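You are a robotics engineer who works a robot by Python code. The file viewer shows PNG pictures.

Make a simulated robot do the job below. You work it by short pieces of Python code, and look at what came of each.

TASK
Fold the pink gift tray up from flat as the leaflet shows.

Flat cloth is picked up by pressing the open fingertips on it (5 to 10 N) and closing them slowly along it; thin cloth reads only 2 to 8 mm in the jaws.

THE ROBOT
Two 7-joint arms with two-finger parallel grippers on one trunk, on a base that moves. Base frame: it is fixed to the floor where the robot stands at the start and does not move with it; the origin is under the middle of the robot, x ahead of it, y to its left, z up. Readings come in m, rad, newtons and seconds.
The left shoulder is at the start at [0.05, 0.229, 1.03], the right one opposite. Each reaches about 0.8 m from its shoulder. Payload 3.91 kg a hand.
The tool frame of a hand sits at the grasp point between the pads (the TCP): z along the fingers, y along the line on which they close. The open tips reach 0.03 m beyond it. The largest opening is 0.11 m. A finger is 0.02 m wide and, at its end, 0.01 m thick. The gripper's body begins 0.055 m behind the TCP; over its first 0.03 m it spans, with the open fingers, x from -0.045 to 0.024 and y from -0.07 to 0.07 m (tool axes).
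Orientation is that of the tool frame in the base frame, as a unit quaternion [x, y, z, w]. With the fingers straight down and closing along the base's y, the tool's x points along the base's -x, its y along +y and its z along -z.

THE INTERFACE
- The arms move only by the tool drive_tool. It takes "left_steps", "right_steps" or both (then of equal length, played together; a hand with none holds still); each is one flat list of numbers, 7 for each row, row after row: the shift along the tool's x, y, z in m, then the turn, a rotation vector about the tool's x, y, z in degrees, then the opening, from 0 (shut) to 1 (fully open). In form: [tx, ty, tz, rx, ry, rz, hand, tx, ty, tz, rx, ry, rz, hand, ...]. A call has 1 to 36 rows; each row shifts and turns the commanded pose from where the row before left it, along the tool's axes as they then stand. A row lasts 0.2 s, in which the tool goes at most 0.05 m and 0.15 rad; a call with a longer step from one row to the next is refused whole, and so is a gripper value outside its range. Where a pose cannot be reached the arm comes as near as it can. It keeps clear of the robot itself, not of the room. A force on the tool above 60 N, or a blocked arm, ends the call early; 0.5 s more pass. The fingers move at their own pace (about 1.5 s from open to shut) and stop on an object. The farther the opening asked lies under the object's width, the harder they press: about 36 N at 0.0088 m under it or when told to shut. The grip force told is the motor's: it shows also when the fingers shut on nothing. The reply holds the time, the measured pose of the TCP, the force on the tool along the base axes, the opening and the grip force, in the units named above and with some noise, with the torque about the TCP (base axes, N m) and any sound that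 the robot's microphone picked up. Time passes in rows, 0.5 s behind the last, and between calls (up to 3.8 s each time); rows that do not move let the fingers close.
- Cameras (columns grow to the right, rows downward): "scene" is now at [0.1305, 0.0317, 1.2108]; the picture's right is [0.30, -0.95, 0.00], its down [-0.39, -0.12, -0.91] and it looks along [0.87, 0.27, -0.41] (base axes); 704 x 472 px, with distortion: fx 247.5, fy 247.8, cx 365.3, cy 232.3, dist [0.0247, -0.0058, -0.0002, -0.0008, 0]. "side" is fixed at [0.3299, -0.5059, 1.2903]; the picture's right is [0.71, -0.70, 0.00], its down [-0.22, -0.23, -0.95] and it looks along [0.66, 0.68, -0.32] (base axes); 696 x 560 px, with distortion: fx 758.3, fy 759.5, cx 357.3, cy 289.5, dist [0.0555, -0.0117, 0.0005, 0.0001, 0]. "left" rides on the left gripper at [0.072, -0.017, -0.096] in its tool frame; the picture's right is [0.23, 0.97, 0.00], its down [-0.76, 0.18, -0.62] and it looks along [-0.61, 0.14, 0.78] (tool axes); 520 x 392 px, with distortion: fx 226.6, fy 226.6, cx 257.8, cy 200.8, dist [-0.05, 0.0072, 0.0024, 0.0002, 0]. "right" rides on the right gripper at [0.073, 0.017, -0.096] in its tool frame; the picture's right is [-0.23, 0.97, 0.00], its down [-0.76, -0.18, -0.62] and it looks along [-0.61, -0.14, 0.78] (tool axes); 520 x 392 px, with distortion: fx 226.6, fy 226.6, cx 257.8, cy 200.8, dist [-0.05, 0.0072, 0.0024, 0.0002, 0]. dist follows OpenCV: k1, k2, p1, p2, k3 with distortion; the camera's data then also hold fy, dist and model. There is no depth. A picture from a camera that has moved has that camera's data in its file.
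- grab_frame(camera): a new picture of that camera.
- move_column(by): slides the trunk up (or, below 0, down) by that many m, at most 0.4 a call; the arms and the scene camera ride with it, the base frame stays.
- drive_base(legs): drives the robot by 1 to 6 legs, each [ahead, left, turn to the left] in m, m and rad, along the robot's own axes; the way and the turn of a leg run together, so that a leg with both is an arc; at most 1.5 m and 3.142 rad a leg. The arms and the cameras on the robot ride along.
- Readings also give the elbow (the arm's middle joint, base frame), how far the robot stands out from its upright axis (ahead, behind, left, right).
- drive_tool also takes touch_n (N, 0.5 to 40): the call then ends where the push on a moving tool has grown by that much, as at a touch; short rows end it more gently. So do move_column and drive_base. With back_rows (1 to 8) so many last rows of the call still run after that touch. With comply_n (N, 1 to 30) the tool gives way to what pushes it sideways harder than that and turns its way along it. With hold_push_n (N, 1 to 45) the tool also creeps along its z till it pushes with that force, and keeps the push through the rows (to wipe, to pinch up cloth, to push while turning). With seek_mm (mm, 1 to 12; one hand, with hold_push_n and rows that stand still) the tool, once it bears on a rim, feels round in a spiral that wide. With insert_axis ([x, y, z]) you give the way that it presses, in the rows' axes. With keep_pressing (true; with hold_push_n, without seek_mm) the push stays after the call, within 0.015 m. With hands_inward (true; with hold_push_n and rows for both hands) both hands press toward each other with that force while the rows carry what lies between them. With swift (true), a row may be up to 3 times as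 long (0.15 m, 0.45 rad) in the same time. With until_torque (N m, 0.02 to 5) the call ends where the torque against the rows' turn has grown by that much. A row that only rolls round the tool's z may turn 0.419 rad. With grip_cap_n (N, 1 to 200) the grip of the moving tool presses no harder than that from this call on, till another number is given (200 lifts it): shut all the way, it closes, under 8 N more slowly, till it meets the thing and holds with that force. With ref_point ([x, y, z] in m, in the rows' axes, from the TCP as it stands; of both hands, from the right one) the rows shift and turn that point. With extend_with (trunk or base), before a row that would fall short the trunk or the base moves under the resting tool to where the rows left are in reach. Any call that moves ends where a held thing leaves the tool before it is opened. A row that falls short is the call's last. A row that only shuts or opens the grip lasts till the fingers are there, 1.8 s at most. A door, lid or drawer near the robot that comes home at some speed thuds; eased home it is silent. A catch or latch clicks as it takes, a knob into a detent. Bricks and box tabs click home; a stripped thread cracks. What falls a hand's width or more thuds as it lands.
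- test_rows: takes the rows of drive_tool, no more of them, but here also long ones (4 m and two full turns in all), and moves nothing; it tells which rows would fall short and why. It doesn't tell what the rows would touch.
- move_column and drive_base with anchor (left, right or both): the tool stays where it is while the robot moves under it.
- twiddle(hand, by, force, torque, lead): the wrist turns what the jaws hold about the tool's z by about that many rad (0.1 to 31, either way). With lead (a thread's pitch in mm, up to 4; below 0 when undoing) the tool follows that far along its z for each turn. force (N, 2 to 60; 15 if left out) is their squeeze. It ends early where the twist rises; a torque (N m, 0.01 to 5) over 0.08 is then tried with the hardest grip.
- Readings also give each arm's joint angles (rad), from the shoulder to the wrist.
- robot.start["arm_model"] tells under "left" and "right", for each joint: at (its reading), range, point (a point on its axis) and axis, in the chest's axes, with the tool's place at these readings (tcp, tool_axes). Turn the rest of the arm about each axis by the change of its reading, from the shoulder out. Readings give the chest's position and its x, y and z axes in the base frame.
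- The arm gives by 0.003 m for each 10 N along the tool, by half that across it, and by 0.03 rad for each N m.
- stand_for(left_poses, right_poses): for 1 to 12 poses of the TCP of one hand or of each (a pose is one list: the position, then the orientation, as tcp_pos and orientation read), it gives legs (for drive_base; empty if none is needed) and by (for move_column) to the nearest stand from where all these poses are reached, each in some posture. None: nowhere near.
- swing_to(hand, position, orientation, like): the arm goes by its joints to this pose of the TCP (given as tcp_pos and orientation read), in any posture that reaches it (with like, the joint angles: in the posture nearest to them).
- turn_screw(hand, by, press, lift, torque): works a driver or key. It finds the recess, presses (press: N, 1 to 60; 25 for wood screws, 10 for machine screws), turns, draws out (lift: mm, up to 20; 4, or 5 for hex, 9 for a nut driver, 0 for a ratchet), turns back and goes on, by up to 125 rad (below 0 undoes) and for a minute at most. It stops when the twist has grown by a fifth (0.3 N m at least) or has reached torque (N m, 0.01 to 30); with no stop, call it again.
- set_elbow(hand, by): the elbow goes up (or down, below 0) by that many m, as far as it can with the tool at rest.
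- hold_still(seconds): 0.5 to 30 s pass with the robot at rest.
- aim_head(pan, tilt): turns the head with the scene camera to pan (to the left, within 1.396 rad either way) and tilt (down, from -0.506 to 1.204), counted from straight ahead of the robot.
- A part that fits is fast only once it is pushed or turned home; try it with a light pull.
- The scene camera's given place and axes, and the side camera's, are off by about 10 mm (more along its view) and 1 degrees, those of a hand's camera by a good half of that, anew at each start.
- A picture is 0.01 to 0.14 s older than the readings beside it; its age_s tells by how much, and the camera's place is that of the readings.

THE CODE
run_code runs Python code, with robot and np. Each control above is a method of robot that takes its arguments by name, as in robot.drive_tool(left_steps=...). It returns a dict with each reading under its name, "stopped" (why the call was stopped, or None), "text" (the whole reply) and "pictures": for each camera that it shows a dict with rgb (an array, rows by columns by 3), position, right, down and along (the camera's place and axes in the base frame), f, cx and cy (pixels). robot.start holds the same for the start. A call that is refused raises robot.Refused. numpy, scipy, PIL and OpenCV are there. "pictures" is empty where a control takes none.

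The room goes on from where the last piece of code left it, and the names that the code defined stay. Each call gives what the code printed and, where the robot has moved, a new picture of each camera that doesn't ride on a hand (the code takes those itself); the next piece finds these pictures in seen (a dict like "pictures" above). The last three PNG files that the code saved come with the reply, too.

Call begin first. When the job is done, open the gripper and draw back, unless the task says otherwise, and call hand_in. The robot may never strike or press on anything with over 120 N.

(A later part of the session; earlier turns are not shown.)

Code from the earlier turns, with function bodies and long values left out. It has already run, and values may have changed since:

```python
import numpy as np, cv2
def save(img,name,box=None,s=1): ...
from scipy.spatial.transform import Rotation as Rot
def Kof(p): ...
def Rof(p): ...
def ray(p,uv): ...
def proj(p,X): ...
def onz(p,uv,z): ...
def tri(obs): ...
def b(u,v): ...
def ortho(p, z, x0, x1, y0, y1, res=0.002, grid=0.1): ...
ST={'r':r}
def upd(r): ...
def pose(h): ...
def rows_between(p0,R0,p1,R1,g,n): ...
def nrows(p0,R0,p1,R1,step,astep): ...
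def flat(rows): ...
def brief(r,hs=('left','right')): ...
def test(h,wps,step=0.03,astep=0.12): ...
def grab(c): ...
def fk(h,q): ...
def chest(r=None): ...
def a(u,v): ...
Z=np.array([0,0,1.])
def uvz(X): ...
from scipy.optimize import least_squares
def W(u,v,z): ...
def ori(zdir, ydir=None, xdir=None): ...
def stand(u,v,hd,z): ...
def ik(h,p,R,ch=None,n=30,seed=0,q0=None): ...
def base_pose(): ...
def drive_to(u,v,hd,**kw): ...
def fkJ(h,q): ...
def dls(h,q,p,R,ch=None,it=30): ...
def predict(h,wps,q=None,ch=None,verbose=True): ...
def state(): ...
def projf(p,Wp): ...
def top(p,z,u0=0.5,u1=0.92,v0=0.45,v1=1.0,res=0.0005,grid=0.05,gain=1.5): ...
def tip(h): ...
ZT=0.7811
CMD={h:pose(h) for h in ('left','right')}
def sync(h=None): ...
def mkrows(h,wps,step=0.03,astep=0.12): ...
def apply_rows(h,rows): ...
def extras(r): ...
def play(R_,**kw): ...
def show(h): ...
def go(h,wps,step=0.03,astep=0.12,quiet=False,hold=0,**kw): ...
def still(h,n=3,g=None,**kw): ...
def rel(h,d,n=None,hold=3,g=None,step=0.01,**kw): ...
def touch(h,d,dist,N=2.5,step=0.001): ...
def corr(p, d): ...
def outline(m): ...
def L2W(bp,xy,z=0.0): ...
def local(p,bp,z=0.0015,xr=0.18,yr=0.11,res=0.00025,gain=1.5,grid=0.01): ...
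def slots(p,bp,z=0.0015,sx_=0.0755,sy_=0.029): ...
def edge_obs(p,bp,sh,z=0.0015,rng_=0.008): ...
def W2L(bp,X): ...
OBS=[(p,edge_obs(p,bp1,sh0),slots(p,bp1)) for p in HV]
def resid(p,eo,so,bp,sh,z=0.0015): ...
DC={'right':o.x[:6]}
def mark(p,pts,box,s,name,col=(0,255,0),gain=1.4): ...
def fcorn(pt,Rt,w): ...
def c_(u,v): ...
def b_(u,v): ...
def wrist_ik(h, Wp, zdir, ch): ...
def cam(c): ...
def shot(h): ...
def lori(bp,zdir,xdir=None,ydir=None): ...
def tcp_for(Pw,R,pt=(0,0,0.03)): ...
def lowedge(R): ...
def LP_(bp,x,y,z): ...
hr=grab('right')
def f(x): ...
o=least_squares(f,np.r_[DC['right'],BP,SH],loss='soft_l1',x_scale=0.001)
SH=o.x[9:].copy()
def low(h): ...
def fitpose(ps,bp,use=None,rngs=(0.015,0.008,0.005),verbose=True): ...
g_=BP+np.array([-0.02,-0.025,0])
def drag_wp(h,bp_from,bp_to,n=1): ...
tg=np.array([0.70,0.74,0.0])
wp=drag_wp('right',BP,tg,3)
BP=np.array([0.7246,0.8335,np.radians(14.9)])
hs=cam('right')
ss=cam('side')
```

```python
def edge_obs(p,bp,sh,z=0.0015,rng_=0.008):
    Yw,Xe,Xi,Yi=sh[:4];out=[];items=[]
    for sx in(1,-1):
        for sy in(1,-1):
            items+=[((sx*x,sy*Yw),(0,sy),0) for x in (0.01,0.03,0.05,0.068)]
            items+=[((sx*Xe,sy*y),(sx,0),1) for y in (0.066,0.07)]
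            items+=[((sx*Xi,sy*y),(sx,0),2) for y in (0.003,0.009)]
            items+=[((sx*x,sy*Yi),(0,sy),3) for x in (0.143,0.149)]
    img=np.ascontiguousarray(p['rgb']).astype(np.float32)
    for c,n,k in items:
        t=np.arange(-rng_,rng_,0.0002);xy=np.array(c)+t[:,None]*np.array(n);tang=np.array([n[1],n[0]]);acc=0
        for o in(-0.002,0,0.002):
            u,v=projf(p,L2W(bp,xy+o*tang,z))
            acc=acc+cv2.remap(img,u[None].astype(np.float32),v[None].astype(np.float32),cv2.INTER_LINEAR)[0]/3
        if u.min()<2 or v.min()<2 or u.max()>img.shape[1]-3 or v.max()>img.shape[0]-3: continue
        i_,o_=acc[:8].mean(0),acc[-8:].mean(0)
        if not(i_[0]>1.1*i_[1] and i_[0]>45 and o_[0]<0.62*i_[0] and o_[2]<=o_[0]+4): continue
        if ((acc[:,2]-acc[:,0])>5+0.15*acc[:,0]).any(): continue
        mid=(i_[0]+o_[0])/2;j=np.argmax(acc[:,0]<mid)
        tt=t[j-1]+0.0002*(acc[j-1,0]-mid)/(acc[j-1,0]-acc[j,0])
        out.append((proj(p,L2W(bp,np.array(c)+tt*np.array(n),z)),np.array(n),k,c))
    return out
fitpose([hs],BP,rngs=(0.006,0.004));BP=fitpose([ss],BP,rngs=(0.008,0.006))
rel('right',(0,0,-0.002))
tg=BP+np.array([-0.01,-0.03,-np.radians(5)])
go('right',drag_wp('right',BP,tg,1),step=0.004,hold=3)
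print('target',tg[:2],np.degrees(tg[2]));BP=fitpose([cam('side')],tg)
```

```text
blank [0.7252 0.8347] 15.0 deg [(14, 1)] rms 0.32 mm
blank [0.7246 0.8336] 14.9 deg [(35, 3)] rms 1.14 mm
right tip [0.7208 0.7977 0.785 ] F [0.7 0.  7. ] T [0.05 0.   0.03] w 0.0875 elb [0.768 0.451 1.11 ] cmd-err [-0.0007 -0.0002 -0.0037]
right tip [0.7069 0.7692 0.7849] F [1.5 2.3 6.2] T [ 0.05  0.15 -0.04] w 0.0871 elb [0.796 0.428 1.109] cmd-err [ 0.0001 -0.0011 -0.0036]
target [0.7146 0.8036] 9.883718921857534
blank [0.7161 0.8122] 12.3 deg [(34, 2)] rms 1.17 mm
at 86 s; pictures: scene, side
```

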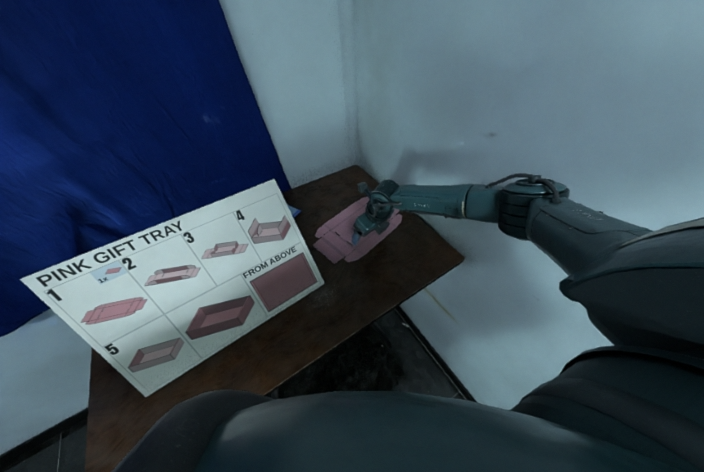

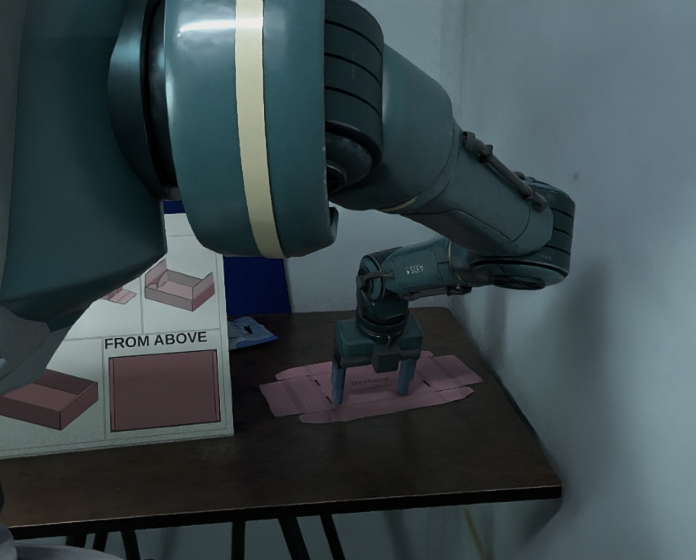

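```python
rel('right',(0,0,0.02),hold=0)
Rv2=lori(BP,(0,0,-1),xdir=(0,1,0))
go('right',[(tcp_for(LP_(BP,-0.005,-0.04,0.012),Rv2),Rv2)],hold=2)
touch('right',(0,0,-1),0.015,N=3);print(low('right'))
for k in range(2): rel('right',(0,0,-0.001));print(low('right'))
tg=BP+np.array([-0.01,-0.04,-np.radians(6)])
wp=drag_wp('right',BP,tg,1);predict('right',wp)
go('right',wp,step=0.004,hold=3)
print('target',tg[:2],np.degrees(tg[2]));BP=fitpose([cam('side')],tg)
```

```text
right tip [0.7092 0.7693 0.8025] F [-0.5  0.3 -0.4] T [-0.02  0.01  0.  ] w 0.0877 elb [0.803 0.426 1.119] cmd-err [-0.002  -0.0013 -0.0013]
right tip [0.7204 0.7728 0.7941] F [ 0.3 -0.4 -0.7] T [-0.    0.04  0.01] w 0.0877 elb [0.717 0.493 1.124] cmd-err [-0.0006 -0.001  -0.001 ]
  ! ["stopped in row 15 (right hand): the force on the tool changed by as much as was asked; the commanded pose now lies on the row's line, as far along as the tool got"]
right tip [0.7201 0.7727 0.7827] F [ 0.8  0.1 -0.8] T [0.03 0.04 0.02] w 0.0876 elb [0.705 0.498 1.117] cmd-err [0. 0. 0.]
0.0015250256259481398
right tip [0.7191 0.773  0.7826] F [1.  0.  2.7] T [-0.01 -0.01  0.02] w 0.0876 elb [0.704 0.498 1.119] cmd-err [ 0.001  -0.0002 -0.0009]
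0.0014250256259481509
right tip [0.7191 0.773  0.7825] F [-0.7 -0.4  4. ] T [-0.02 -0.02  0.  ] w 0.0876 elb [0.704 0.498 1.119] cmd-err [ 0.001  -0.0002 -0.0018]
0.0013250256259481619
right q [ 1.07  0.51 -1.46  0.91 -1.84  1.2   0.16] elbow [0.763 0.461 1.116] wrist [0.706 0.733 1.001] max u 0.763 err 0.0001
right tip [0.7063 0.7342 0.7818] F [0.9 2.6 7.4] T [ 0.01  0.08 -0.02] w 0.0872 elb [0.764 0.459 1.115] cmd-err [-0.0003 -0.0014 -0.0011]
target [0.7061 0.7722] 6.314806669653969
blank [0.7103 0.7888] 9.3 deg [(36, 2)] rms 0.77 mm
at 97 s; pictures: scene, side
```

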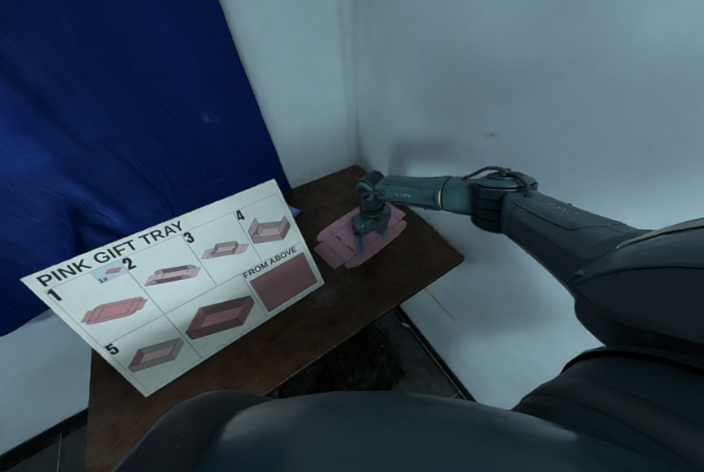

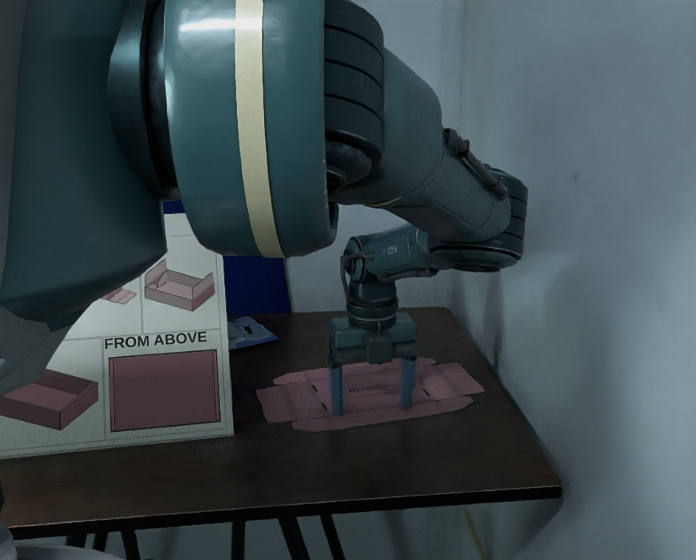

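```python
def press_at(h,x,y,R=None,depth=0.0012,g=None):
    R=R or lori(BP,(0,0,-1),xdir=(0,1,0))
    p,R0=CMD[h]
    go(h,[(p+0.012*Z,R0,g),(tcp_for(LP_(BP,x,y,0.012),R,lowedge(R)),R)],quiet=True)
    go(h,[(tcp_for(LP_(BP,x,y,0.0015-depth),R,lowedge(R)),R)],step=0.003,hold=3)
press_at('right',-0.005,-0.01,depth=0.001)
tg=BP+np.array([-0.005,-0.06,-np.radians(9)])
wp=drag_wp('right',BP,tg,1);predict('right',wp)
go('right',wp,step=0.012,hold=3)
print('target',tg[:2],np.degrees(tg[2]));BP=fitpose([cam('side')],(tg*0.8+BP*0.2))
```

```text
right tip [0.7083 0.7793 0.7828] F [ 1.4 -1.2  4.9] T [-0.1   0.08  0.02] w 0.0876 elb [0.691 0.502 1.116] cmd-err [-0.0013 -0.0012 -0.0012]
right q [ 1.05  0.56 -1.47  1.02 -1.86  1.2   0.34] elbow [0.775 0.451 1.116] wrist [0.7   0.719 1.002] max u 0.775 err 0.0001
right tip [0.6999 0.7195 0.7816] F [-0.5  1.8  6.9] T [ 0.02 -0.02  0.01] w 0.0876 elb [0.775 0.453 1.117] cmd-err [ 0.0005 -0.0005  0.    ]
target [0.7053 0.7288] 0.33518306518885693
blank [0.7075 0.7623] 8.0 deg [(37, 1)] rms 0.65 mm
at 101 s; pictures: scene, side
```

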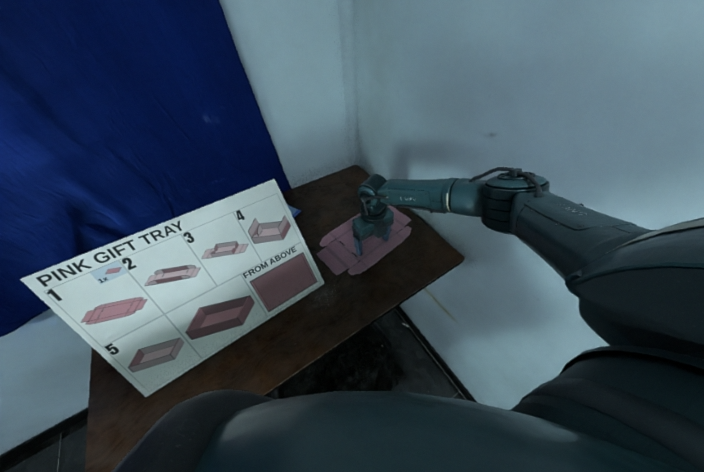

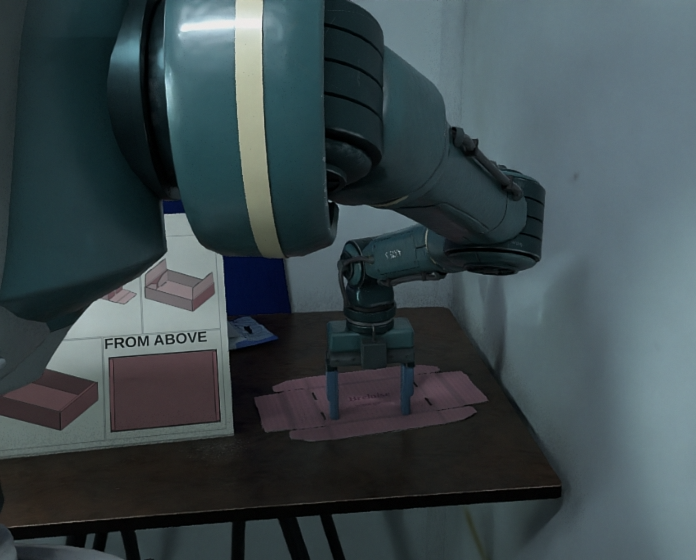

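```python
press_at('right',-0.005,0.0,depth=0.0)
tg=BP+np.array([-0.003,-0.035,-np.radians(6)])
wp=drag_wp('right',BP,tg,1)
go('right',wp,step=0.0012,hold=3)
print('target',tg[:2],np.degrees(tg[2]));BP=fitpose([cam('side')],(tg*0.7+BP*0.3))
```

```text
right tip [0.703  0.7628 0.7819] F [-0.9 -0.5 -0.3] T [-0.01 -0.03 -0.01] w 0.0877 elb [0.725 0.484 1.114] cmd-err [-0.0005 -0.0011  0.0007]
right tip [0.6991 0.7287 0.7835] F [-0.2  1.2  3.2] T [0.04 0.01 0.01] w 0.0876 elb [0.768 0.457 1.118] cmd-err [ 0.0005 -0.0013 -0.0009]
target [0.7045 0.7273] 2.034944978483043
blank [0.7062 0.7471] 7.0 deg [(37, 1)] rms 0.75 mm
at 110 s; pictures: scene, side
```

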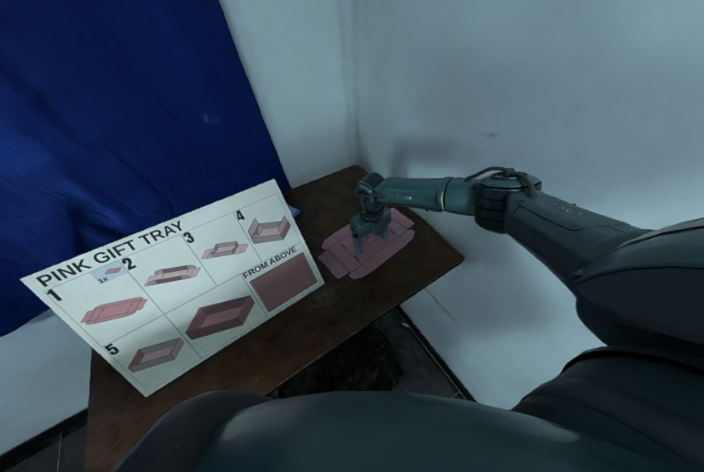

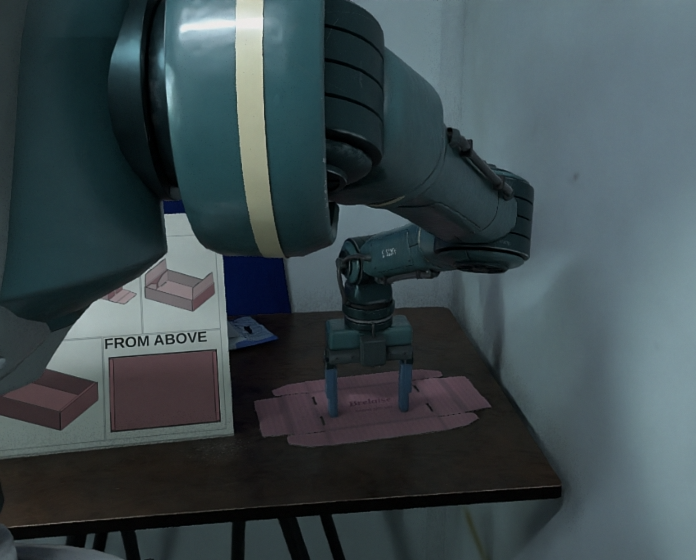

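```python
rel('right',(0,0,0.025),hold=0,g=1.0)
Rh=ori((0,np.tan(np.radians(25)),-1),xdir=(0,1,0))
wp=[(tcp_for(W(0.70,0.80,ZT+0.025),Rh,lowedge(Rh)),Rh),(tcp_for(W(0.70,0.856,ZT+0.012),Rh,lowedge(Rh)),Rh)]
predict('right',wp);test('right',wp)
go('right',wp,hold=2)
touch('right',(0,0,-1),0.018,N=2.5);print(low('right'))
hs=shot('right');save(hs['rgb'],'a.png',None,2)
```

```text
right tip [0.6994 0.7271 0.8062] F [0.2 0.2 0.6] T [-0.01  0.02 -0.02] w 0.1094 elb [0.784 0.452 1.13 ] cmd-err [0.0001 0.0001 0.0014]
right q [ 1.09  0.29 -1.38  0.51 -1.9   0.76  0.11] elbow [0.702 0.494 1.112] wrist [0.7   0.772 0.997] max u 0.783 err 0.0001
every row is in reach
right tip [0.7013 0.8659 0.7968] F [ 0.3 -0.4 -0.9] T [-0.03  0.02  0.01] w 0.1094 elb [0.704 0.497 1.111] cmd-err [-0.0011 -0.0008  0.0005]
  ! ["stopped in row 15 (right hand): the force on the tool changed by as much as was asked; the commanded pose now lies on the row's line, as far along as the tool got"]
right tip [0.7006 0.8644 0.7847] F [-0.4 -0.7  0.7] T [-0.02 -0.02  0.  ] w 0.1094 elb [0.685 0.5   1.108] cmd-err [ 0.0001 -0.0001 -0.0001]
-0.0008308790621205375
at 118 s; pictures: scene, side, a.png
```

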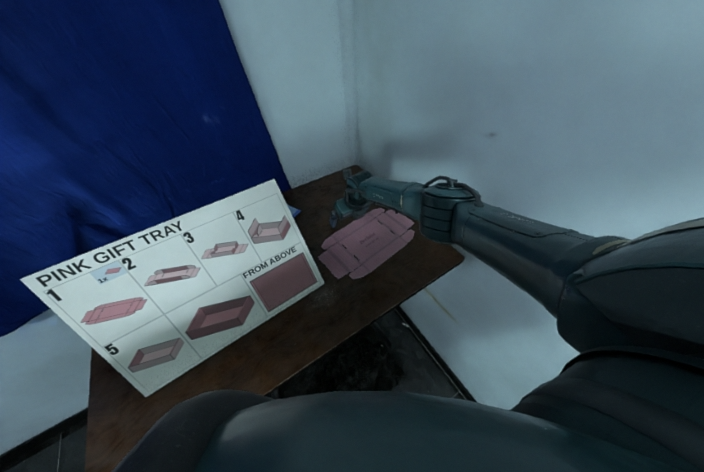

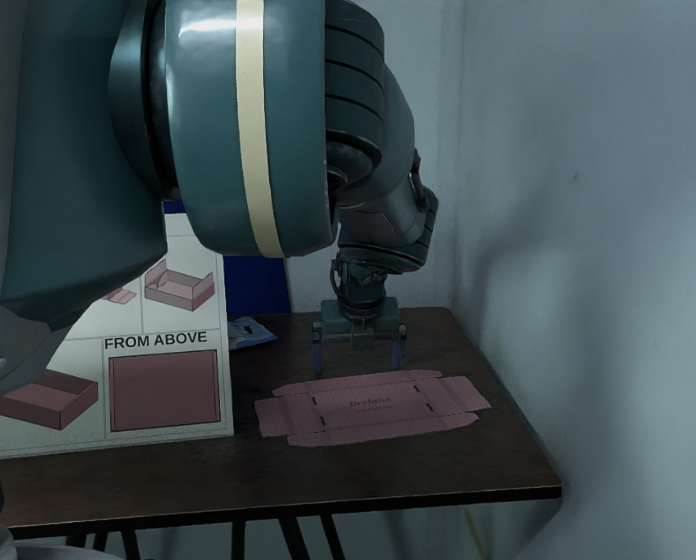

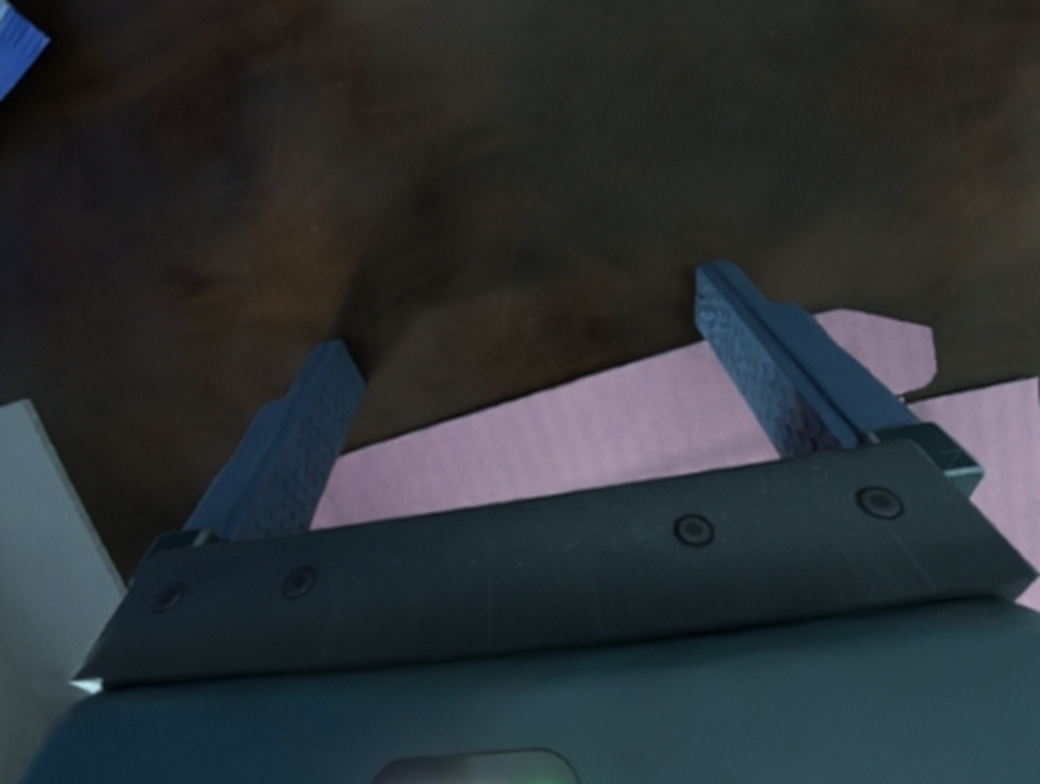

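```python
rel('right',(0,0,-0.0005),hold=2)
rel('right',(0,-0.05,0),step=0.004);print(low('right'))
BP=fitpose([cam('side')],np.array([0.706,0.712,0.02]))
hs=shot('right');save(hs['rgb'],'a.png',None,2)
```

```text
right tip [0.7007 0.8643 0.7844] F [ 0.4 -0.1  2.1] T [0.01 0.14 0.  ] w 0.1094 elb [0.685 0.496 1.107] cmd-err [-0.0002 -0.0001 -0.0003]
right tip [0.6995 0.8176 0.7835] F [0.6 4.  4.7] T [ 0.13  0.08 -0.09] w 0.1094 elb [0.765 0.453 1.103] cmd-err [ 0.001  -0.0032  0.0007]
-0.0019579960416973297
blank [0.6992 0.7114] -0.6 deg [(40, 1)] rms 0.74 mm
at 123 s; pictures: scene, side, a.png
```

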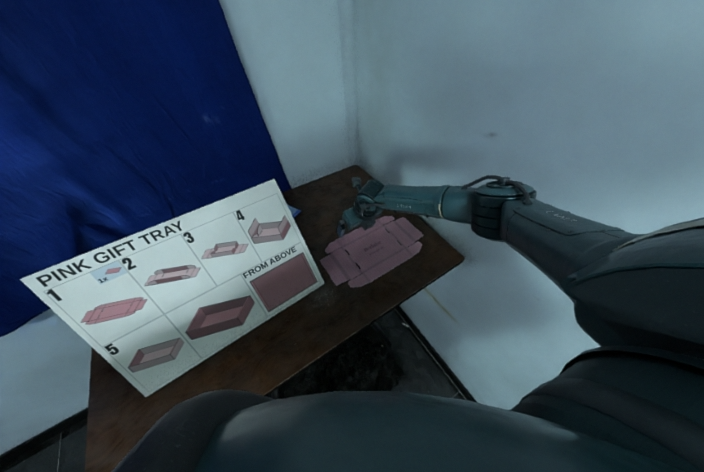

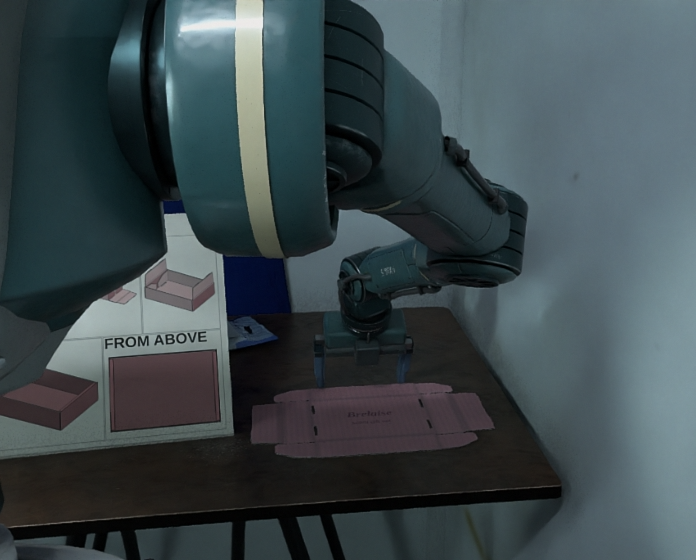

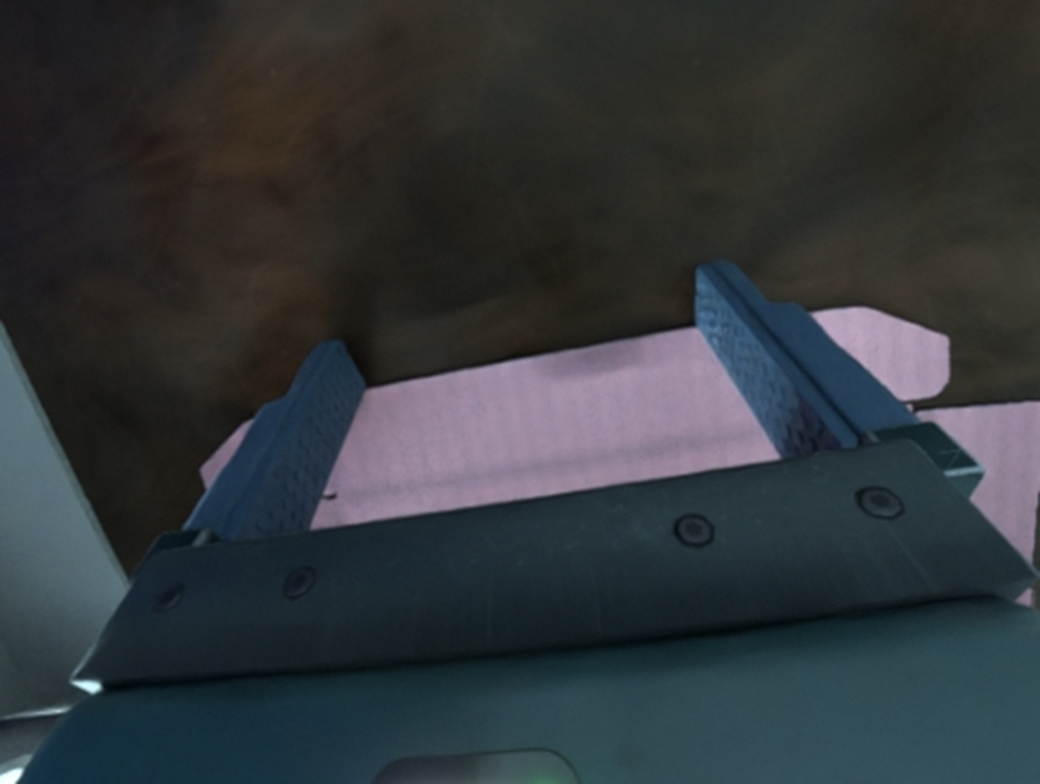

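```python
wp=[(CMD['right'][0]+W(0,-0.04,0.0003),Rh)];predict('right',wp)
go('right',wp,step=0.004,hold=2)
BP=fitpose([cam('side')],BP+np.array([0,-0.04,0]))
rel('right',(0,0.006,0.012),hold=0)
Rv2=ori((0,0,-1),xdir=(0,1,0))
wp=[(tcp_for(LP_(BP,0,0.094+0.01+0.005,0.01),Rv2),Rv2)];predict('right',wp);test('right',wp)
go('right',wp,hold=2)
touch('right',(0,0,-1),0.018,N=2.5);print(low('right'))
rel('right',(0,0,-0.0005),hold=2)
rel('right',(0,-0.025,0),step=0.003);print(low('right'))
BP=fitpose([cam('side')],BP+np.array([0,-0.02,0]))
hs=shot('right');save(hs['rgb'],'a.png',None,2)
```

```text
right q [ 0.98  0.66 -1.46  1.19 -2.18  0.78  0.57] elbow [0.797 0.425 1.108] wrist [0.701 0.681 0.984] max u 0.797 err 0.0000
right tip [0.7001 0.777  0.7849] F [-0.5  3.4  2.9] T [ 0.11  0.04 -0.02] w 0.1094 elb [0.799 0.425 1.105] cmd-err [ 0.0004 -0.0026 -0.0004]
blank [0.6992 0.6698] -0.1 deg [(39, 0)] rms 0.74 mm
right tip [0.6991 0.7807 0.7943] F [-0.8  0.4 -0.3] T [ 0.   -0.02  0.03] w 0.1094 elb [0.799 0.429 1.112] cmd-err [ 0.0014 -0.0004  0.0021]
right q [ 1.13  0.29 -1.44  0.51 -1.78  1.2   0.08] elbow [0.703 0.5   1.123] wrist [0.699 0.779 1.011] max u 0.778 err 0.0002
every row is in reach
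right tip [0.6993 0.7789 0.7896] F [ 0.4  0.4 -0.9] T [-0.    0.02  0.  ] w 0.1094 elb [0.703 0.498 1.121] cmd-err [-0.0001  0.0001  0.0015]
  ! ["stopped in row 12 (right hand): the force on the tool changed by as much as was asked; the commanded pose now lies on the row's line, as far along as the tool got"]
right tip [0.6983 0.7803 0.7801] F [0.4 1.1 0.3] T [ 0.   -0.02  0.01] w 0.1094 elb [0.688 0.501 1.118] cmd-err [-0.0001  0.      0.    ]
-0.00129380771515486
right tip [0.6983 0.7803 0.7801] F [-0.3 -1.  -0.7] T [ 0.01  0.03 -0.03] w 0.1094 elb [0.688 0.501 1.118] cmd-err [-0.0001  0.     -0.0005]
right tip [0.6991 0.7557 0.7799] F [0.1 0.4 1.5] T [-0.02 -0.01  0.  ] w 0.1094 elb [0.737 0.48  1.116] cmd-err [-0.001  -0.0006 -0.0003]
-0.0014891837245383233
blank [0.6997 0.6494] 0.0 deg [(39, 0)] rms 0.56 mm
at 135 s; pictures: scene, side, a.png
```

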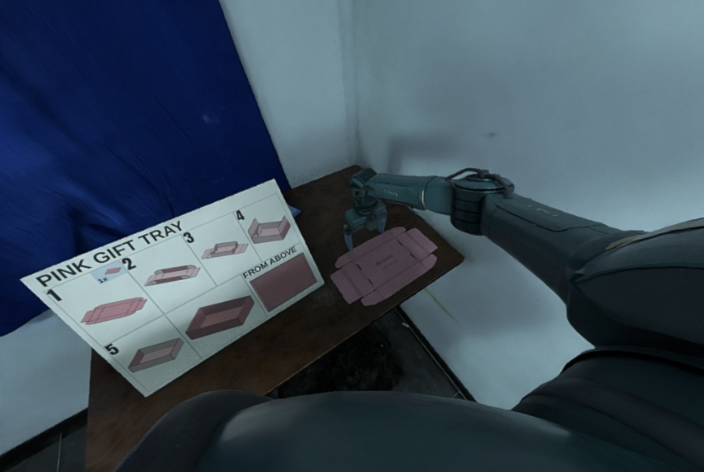

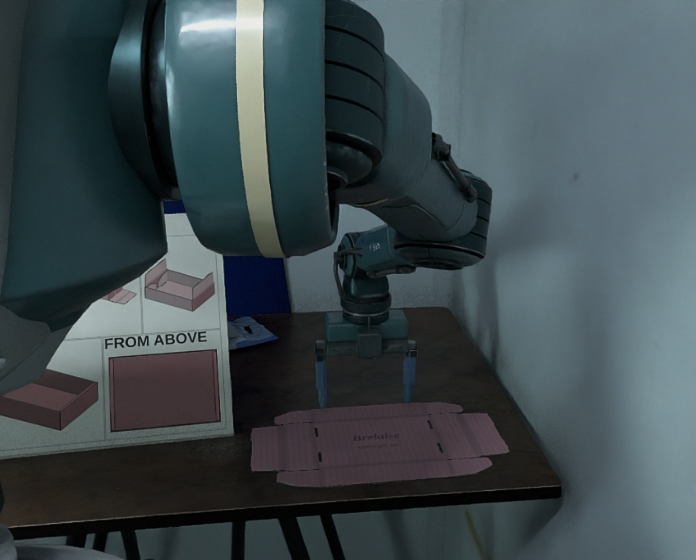

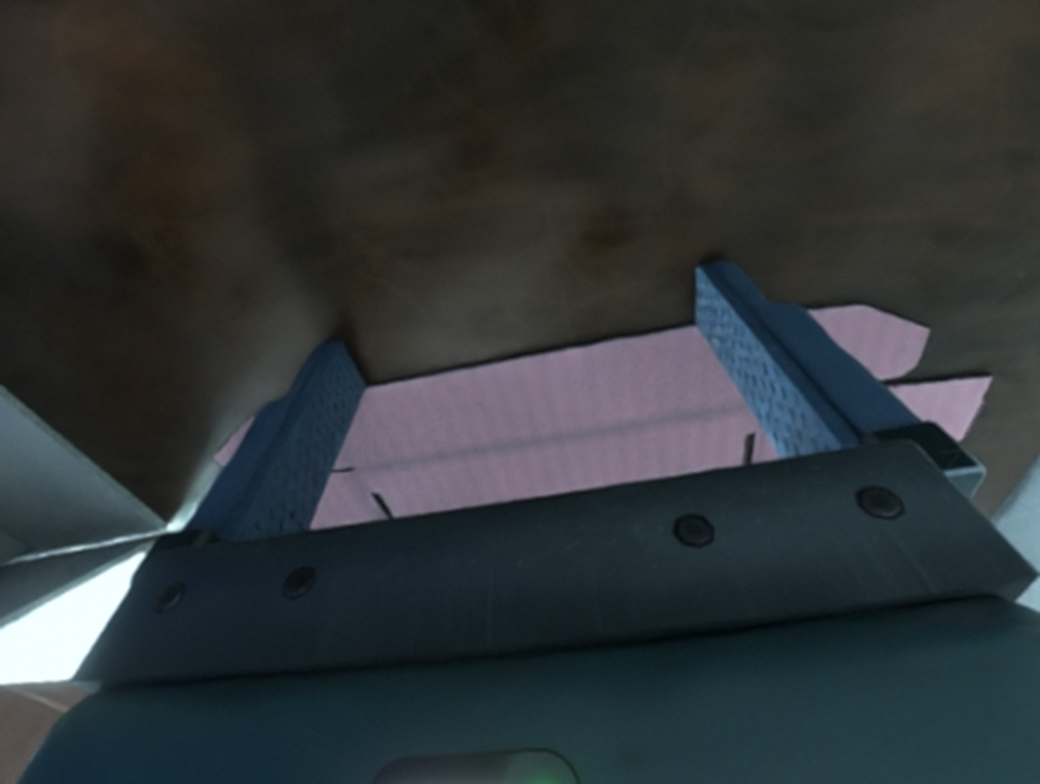

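```python
rel('right',(0,-0.028,0),step=0.003)
rel('right',(0,0.005,0.0),hold=0);rel('right',(0,0,0.03),hold=0)
go('right',[(W(0.66,0.72,0.95),Rv2)],hold=1)
BP=fitpose([cam('side')],BP+np.array([0,-0.028,0]))
chN=stand(0.31,0.32,21,1.25)
RL=ori((np.tan(np.radians(30)),0,-1),xdir=(-1,0,0))
pL=tcp_for(LP_(BP,-0.035,0,0.0015),RL,lowedge(RL))
for q,e,m in ik('left',pL,RL,chN,n=25): print(q.round(2),e,round(m,2))
RR=ori((0,0,-1),xdir=(1,0,0))
print('right')
for y in (0.04,-0.04):
    for q,e,m in ik('right',tcp_for(LP_(BP,0.03,y,0),RR),RR,chN,n=12): print(y,q.round(2),e,round(m,2))
```

```text
right tip [0.6989 0.7264 0.7811] F [-0.4  1.8  3.3] T [ 0.04 -0.15  0.1 ] w 0.1093 elb [0.77  0.453 1.116] cmd-err [-0.0007  0.0007 -0.0015]
right tip [0.6996 0.7299 0.7809] F [ 0.2 -5.7  5.1] T [-0.1  -0.3  -0.31] w 0.1093 elb [0.761 0.462 1.116] cmd-err [-0.0013  0.002  -0.0013]
right tip [0.698  0.7322 0.8094] F [-0.   0.4  0.1] T [-0.05 -0.    0.02] w 0.1094 elb [0.773 0.459 1.127] cmd-err [ 0.     -0.      0.0002]
right tip [0.6616 0.7208 0.9196] F [-0.1  1.1 -0.2] T [ 0.03 -0.05  0.01] w 0.1094 elb [0.8   0.459 1.173] cmd-err [-0.0015 -0.0008  0.0004]
blank [0.6996 0.6218] 0.1 deg [(39, 2)] rms 1.13 mm
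[ 0.58 -0.05 -1.09  1.24  0.48 -1.05  0.01] [0.2632 0.6156 0.996 ] 0.35
[ 1.34 -0.13 -2.25  1.24  1.03 -0.46  0.86] [0.3451 0.7043 1.1678] 0.27
[ 1.04  0.02 -1.79  1.24  0.85 -0.74  0.5 ] [0.2958 0.7013 1.0899] 0.42
[ 1.46 -0.25 -2.47  1.24  1.05 -0.31  1.09] [0.3728 0.6864 1.2015] 0.1
[ 1.48 -0.28 -2.51  1.24  1.04 -0.28  1.15] [0.3784 0.6812 1.2076] 0.05
right
0.04 [ 1.54  0.26 -2.51  1.19 -1.13  0.7   1.75] [0.7479 0.4617 1.2249] 0.05
0.04 [ 0.78  0.41 -1.03  1.19  0.86 -1.45 -1.5 ] [0.7344 0.3653 1.0512] 0.56
0.04 [ 0.81  0.42 -1.09  1.19 -2.24  1.42  1.66] [0.74   0.3667 1.0579] 0.59
-0.04 [ 1.58  0.49 -2.49  1.54 -1.51  0.66  2.03] [0.7928 0.4072 1.2377] 0.07
-0.04 [ 0.46  0.52 -0.71  1.54 -2.46  1.59  1.59] [0.7236 0.2813 1.0098] 0.4
at 140 s; pictures: scene, side
```

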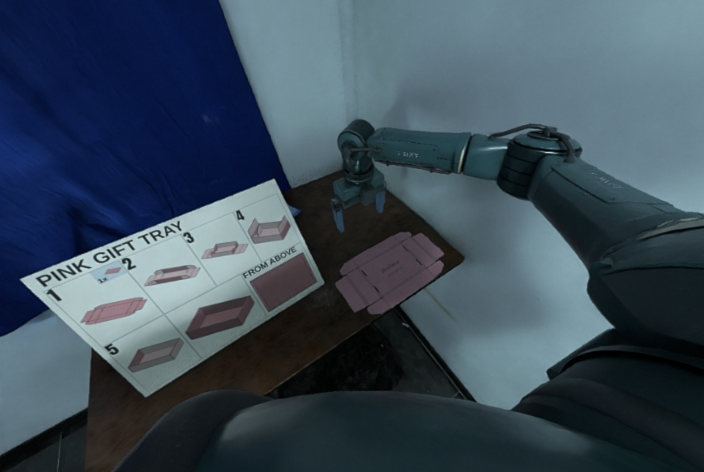

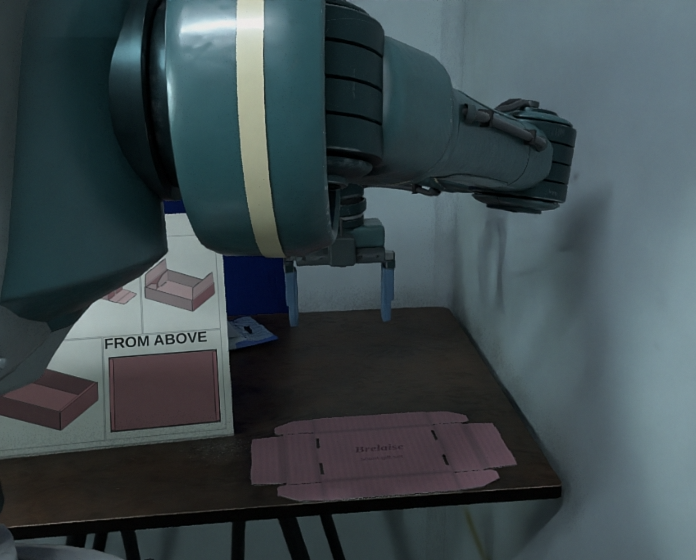

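```python
pHov=tcp_for(W(0.52,0.58,1.12),RL)
sol=ik('left',pHov,RL,chN,n=1,q0=[1.4,0.3,-1.8,1.5,0.85,-1.0,0.5]);print(sol)
qL=sol[0][0]
c0,Rc=chest();pp,RRm,pts,_=fkJ('left',qL)
pw=c0+Rc@pp;Rw=Rot.from_matrix(Rc@RRm);print(uvz(pw),uvz(pts@Rc.T+c0))
r=upd(robot.swing_to(hand='left',position=[float(x) for x in pw],orientation=[float(x) for x in Rw.as_quat()],like=[float(x) for x in qL]));print(extras(r));sync();state()
```

```text
[(array([ 1.658 ,  0.4466, -1.4129,  2.2813,  1.3648, -1.318 ,  0.8695]), array([0.1959, 0.7885, 1.2782]), np.float64(0.23196005678557086))]
[0.4375 0.539  1.1449] [[0.206  0.2976 1.2489]
 [0.1423 0.3073 1.2489]
 [0.1153 0.396  1.2562]
 [0.0712 0.6084 1.2771]
 [0.1658 0.5864 1.29  ]
 [0.3503 0.5016 1.3095]
 [0.3755 0.5123 1.2618]]
[]
left uvz [0.4374 0.5376 1.1454] z [ 0.455  0.198 -0.868] y [-0.396  0.918  0.001] elb [0.074 0.61  1.272] q [ 1.63  0.44 -1.39  2.28  1.36 -1.34  0.86] F [-0.2  0.3 -0.4] w 0.1097
right uvz [0.6613 0.7209 0.9493] z [ 0.005 -0.003 -1.   ] y [1.    0.001 0.005] elb [0.801 0.459 1.171] q [ 1.25  0.65 -1.41  1.36 -1.81  1.49  0.55] F [ 0.3 -0.4 -0.5] w 0.1094
at 144 s; pictures: scene, side
```

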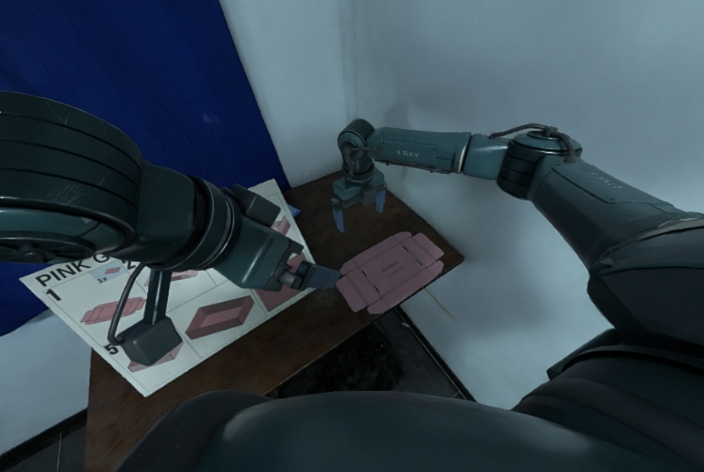

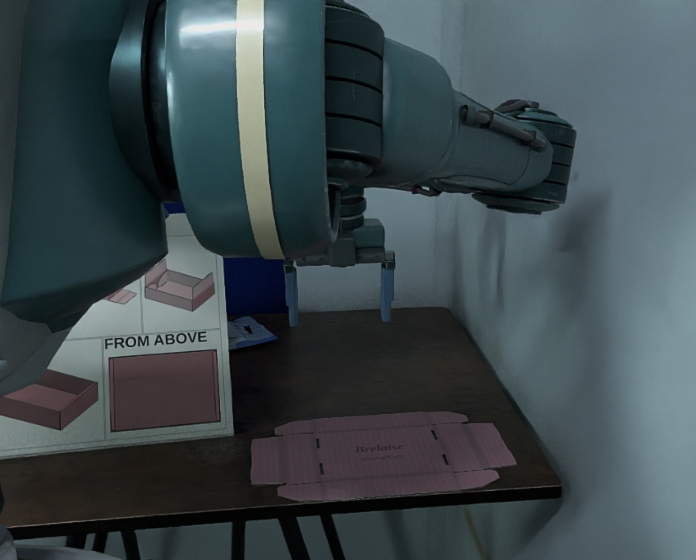

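```python
go('right',[(W(0.60,0.70,1.0),Rv2)],hold=0)
drive_to(0.30,0.26,21,touch_n=10);sync();state()
Rb=ori((0,0,-1),xdir=(-0.3,1,0))
wp=[(W(0.40,0.62,1.13),Rb)];predict('left',wp);test('left',wp)
```

```text
right tip [0.5997 0.6995 0.9729] F [ 0.5 -0.1  0.1] T [0.01 0.04 0.01] w 0.1094 elb [0.794 0.469 1.185] cmd-err [ 0.0001  0.0004 -0.0029]
left p [0.7124 0.1135 1.1446] q [ 0.312  0.915 -0.082  0.243] F [0.1, -0.6, -1.2] w 0.1097 gf 0.1 elb [0.5943, 0.4699, 1.2694]
right p [0.9324 0.0504 1.003 ] q [ 0.967  0.253 -0.003 -0.004] F [-0.4, -0.1, 0.8] w 0.1094 gf 0.1 elb [0.8228, -0.2297, 1.1843]
t 150.7 stopped None []
base uv [0.2953 0.2593 0.    ] 20.626480624709636 [0.609, 0.295, 0.403, 0.458]
left uvz [0.5006 0.5194 1.1446] z [ 0.496 -0.004 -0.868] y [0.011 1.    0.002] elb [0.192 0.733 1.269] q [ 1.63  0.44 -1.39  2.28  1.36 -1.34  0.86] F [ 0.4 -0.4 -1.2] w 0.1097
right uvz [0.7143 0.6014 1.003 ] z [-0.01  0.   -1.  ] y [ 0.916 -0.402 -0.009] elb [0.795 0.312 1.184] q [ 1.31  0.61 -1.38  1.54 -1.78  1.61  0.75] F [-0.3 -0.3  0.8] w 0.1094
left q [ 1.67  0.66 -1.43  2.12  1.74 -1.7  -0.81] elbow [0.126 0.736 1.278] wrist [0.4  0.62 1.32] max u 0.404 err 0.0000
every row is in reach
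at 151 s; pictures: scene, side
```

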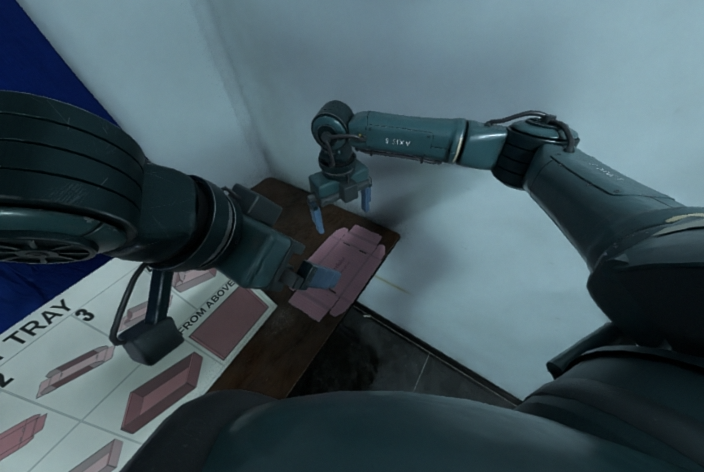

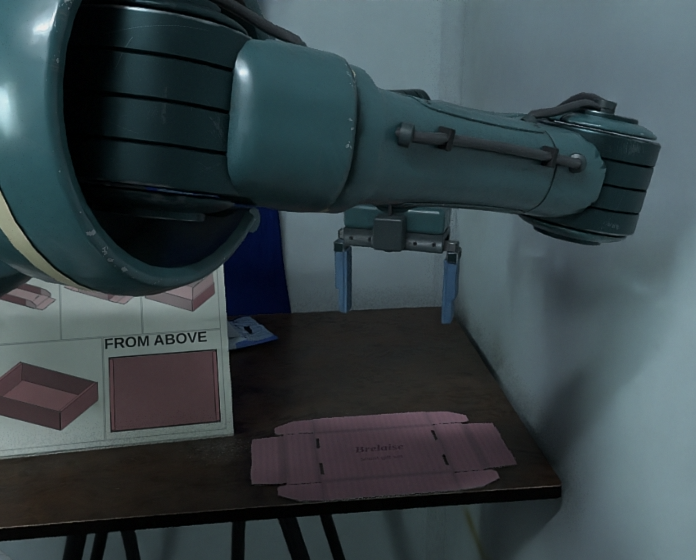

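```python
Rb=ori((0,0,-1),xdir=(0.0,1,0))
wp=[(W(0.34,0.62,1.13),Rb)];predict('left',wp)
go('left',wp)
l2=shot('left');save(np.clip(l2['rgb']*1.8,0,255),'a.png',None,2)
save(top(l2,ZT,u0=-0.05,u1=0.75,v0=0.1,v1=0.75,res=0.001,grid=0.1,gain=2.0),'b.png')
```

```text
left q [ 1.65  0.86 -1.38  2.29  1.77 -1.73 -1.13] elbow [0.064 0.728 1.27 ] wrist [0.34 0.62 1.32] max u 0.399 err 0.0000
left tip [0.338  0.6179 1.0999] F [ 0.3 -0.6 -0.7] T [-0.05 -0.    0.  ] w 0.1097 elb [0.064 0.73  1.264] cmd-err [0.002  0.0019 0.0001]
at 154 s; pictures: scene, side, a.png, b.png
```

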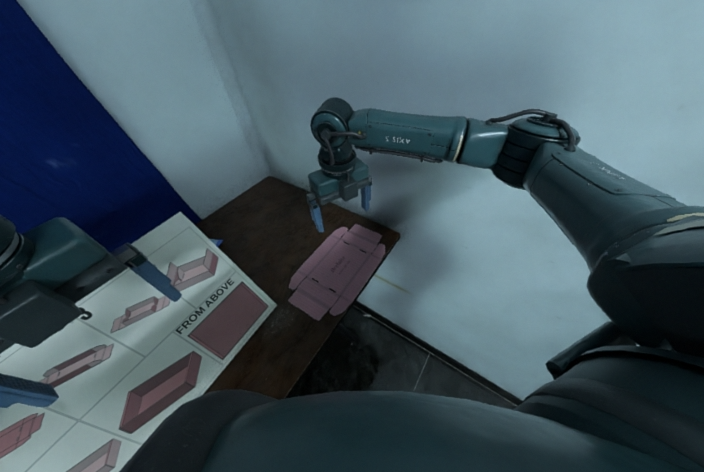

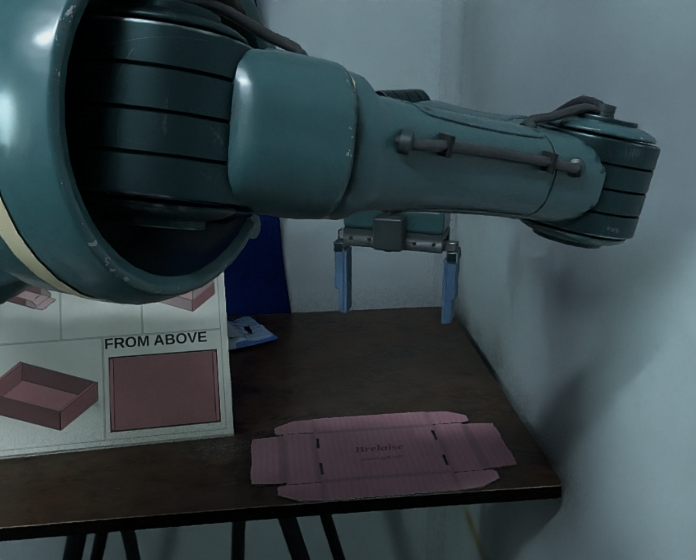

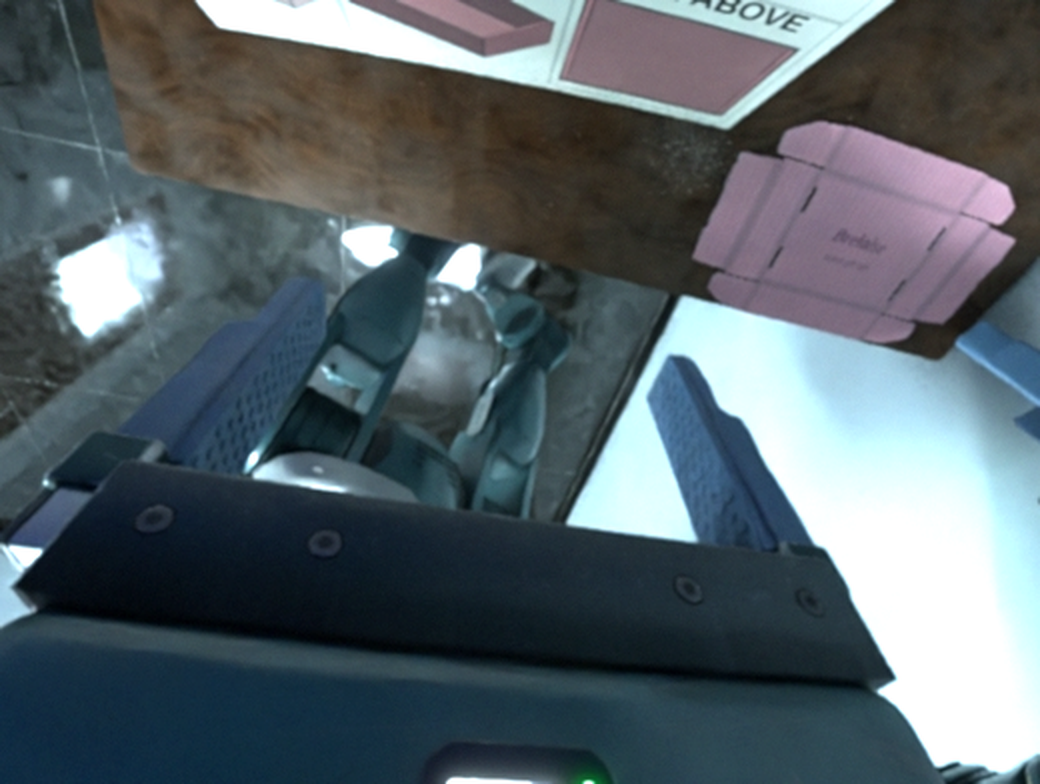

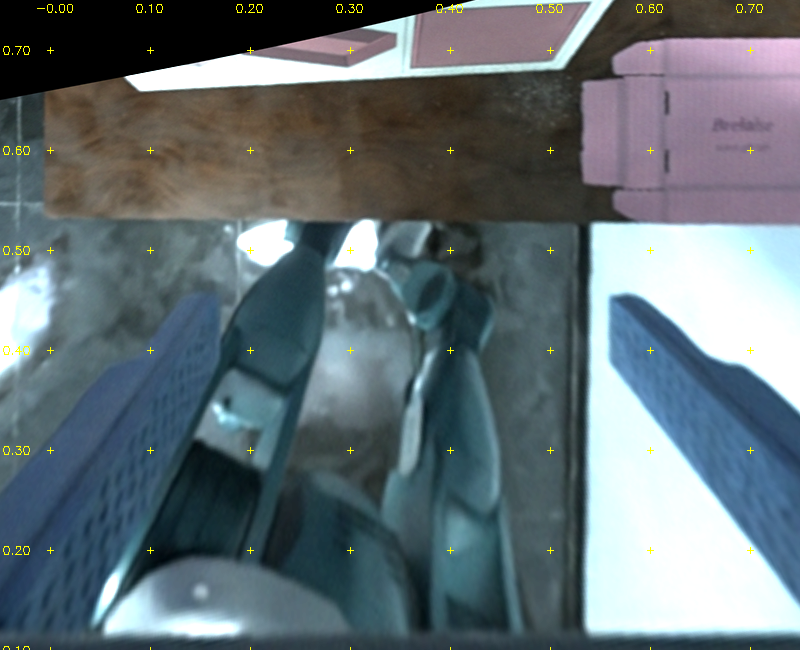

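```python
LV=[l2]
drive_to(0.305,0.325,20.6,touch_n=10);sync();state()
RR=ori((0,0,-1),xdir=(1,0,0))
wp=[(W(0.75,0.68,1.0),RR)];predict('right',wp);go('right',wp)
wp=[(W(0.46,0.60,1.05),ori((0.2,0,-1),xdir=(-1,0,0)))];predict('left',wp);go('left',wp)
LV.append(shot('left'))
wp=[(W(0.58,0.62,0.93),ori((0.1,0,-1),xdir=(-1,0,0)))];predict('left',wp);test('left',wp)
```

```text
left p [0.6623 0.3098 1.1303] q [ 0.895  0.445 -0.002  0.   ] F [0.2, -0.3, 0.0] w 0.1097 gf 0.1 elb [0.5084, 0.5628, 1.2609]
right p [0.9495 0.0691 1.0032] q [ 0.967  0.254 -0.003 -0.003] F [0.5, -0.8, 0.0] w 0.1094 gf 0.1 elb [0.8452, -0.2123, 1.184]
t 157.5 stopped stopped in leg 1: the robot was blocked (the scanner: something stands in the base's way); the commanded pose is now the measured one ['stops so far: 1', "stopped in leg 1: the robot was blocked (the scanner: something stands in the base's way); the commanded pose is now the measured one"]
base uv [0.308  0.2878 0.    ] 20.7410721837358 [0.609, 0.295, 0.515, 0.458]
left uvz [0.3425 0.646  1.1303] z [-0.002 -0.004 -1.   ] y [ 1.    -0.002 -0.002] elb [0.067 0.755 1.261] q [ 1.64  0.86 -1.35  2.28  1.79 -1.74 -1.13] F [ 0.3 -0.1  0. ] w 0.1097
right uvz [0.7167 0.6266 1.0032] z [-0.008 -0.001 -1.   ] y [ 0.917 -0.4   -0.007] elb [0.803 0.339 1.184] q [ 1.32  0.61 -1.37  1.54 -1.77  1.61  0.75] F [ 0.9 -0.3  0. ] w 0.1094
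right q [ 1.32  0.45 -1.32  1.2  -1.83  1.62  1.72] elbow [0.775 0.38  1.179] wrist [0.75 0.68 1.19] max u 0.799 err 0.0002
  ! ['stops so far: 1']
right tip [0.7529 0.6805 0.9692] F [-0.3  0.4  0.5] T [-0.05 -0.01 -0.03] w 0.1094 elb [0.775 0.383 1.18 ] cmd-err [-0.003  -0.0005  0.0008]
left q [ 1.49  0.54 -1.52  2.17  1.4  -1.46  0.64] elbow [0.169 0.761 1.224] wrist [0.423 0.6   1.236] max u 0.423 err 0.0000
  ! ['stops so far: 1']
left tip [0.4667 0.599  1.0212] F [-0.6 -0.5  0.7] T [-0.02  0.02 -0.01] w 0.1097 elb [0.174 0.76  1.222] cmd-err [-0.0008  0.0011 -0.0006]
left q [ 1.33  0.14 -1.67  1.51  1.29 -1.33  0.41] elbow [0.281 0.718 1.167] wrist [0.561 0.62  1.119] max u 0.561 err 0.0000
every row is in reach
at 164 s; pictures: scene, side
```

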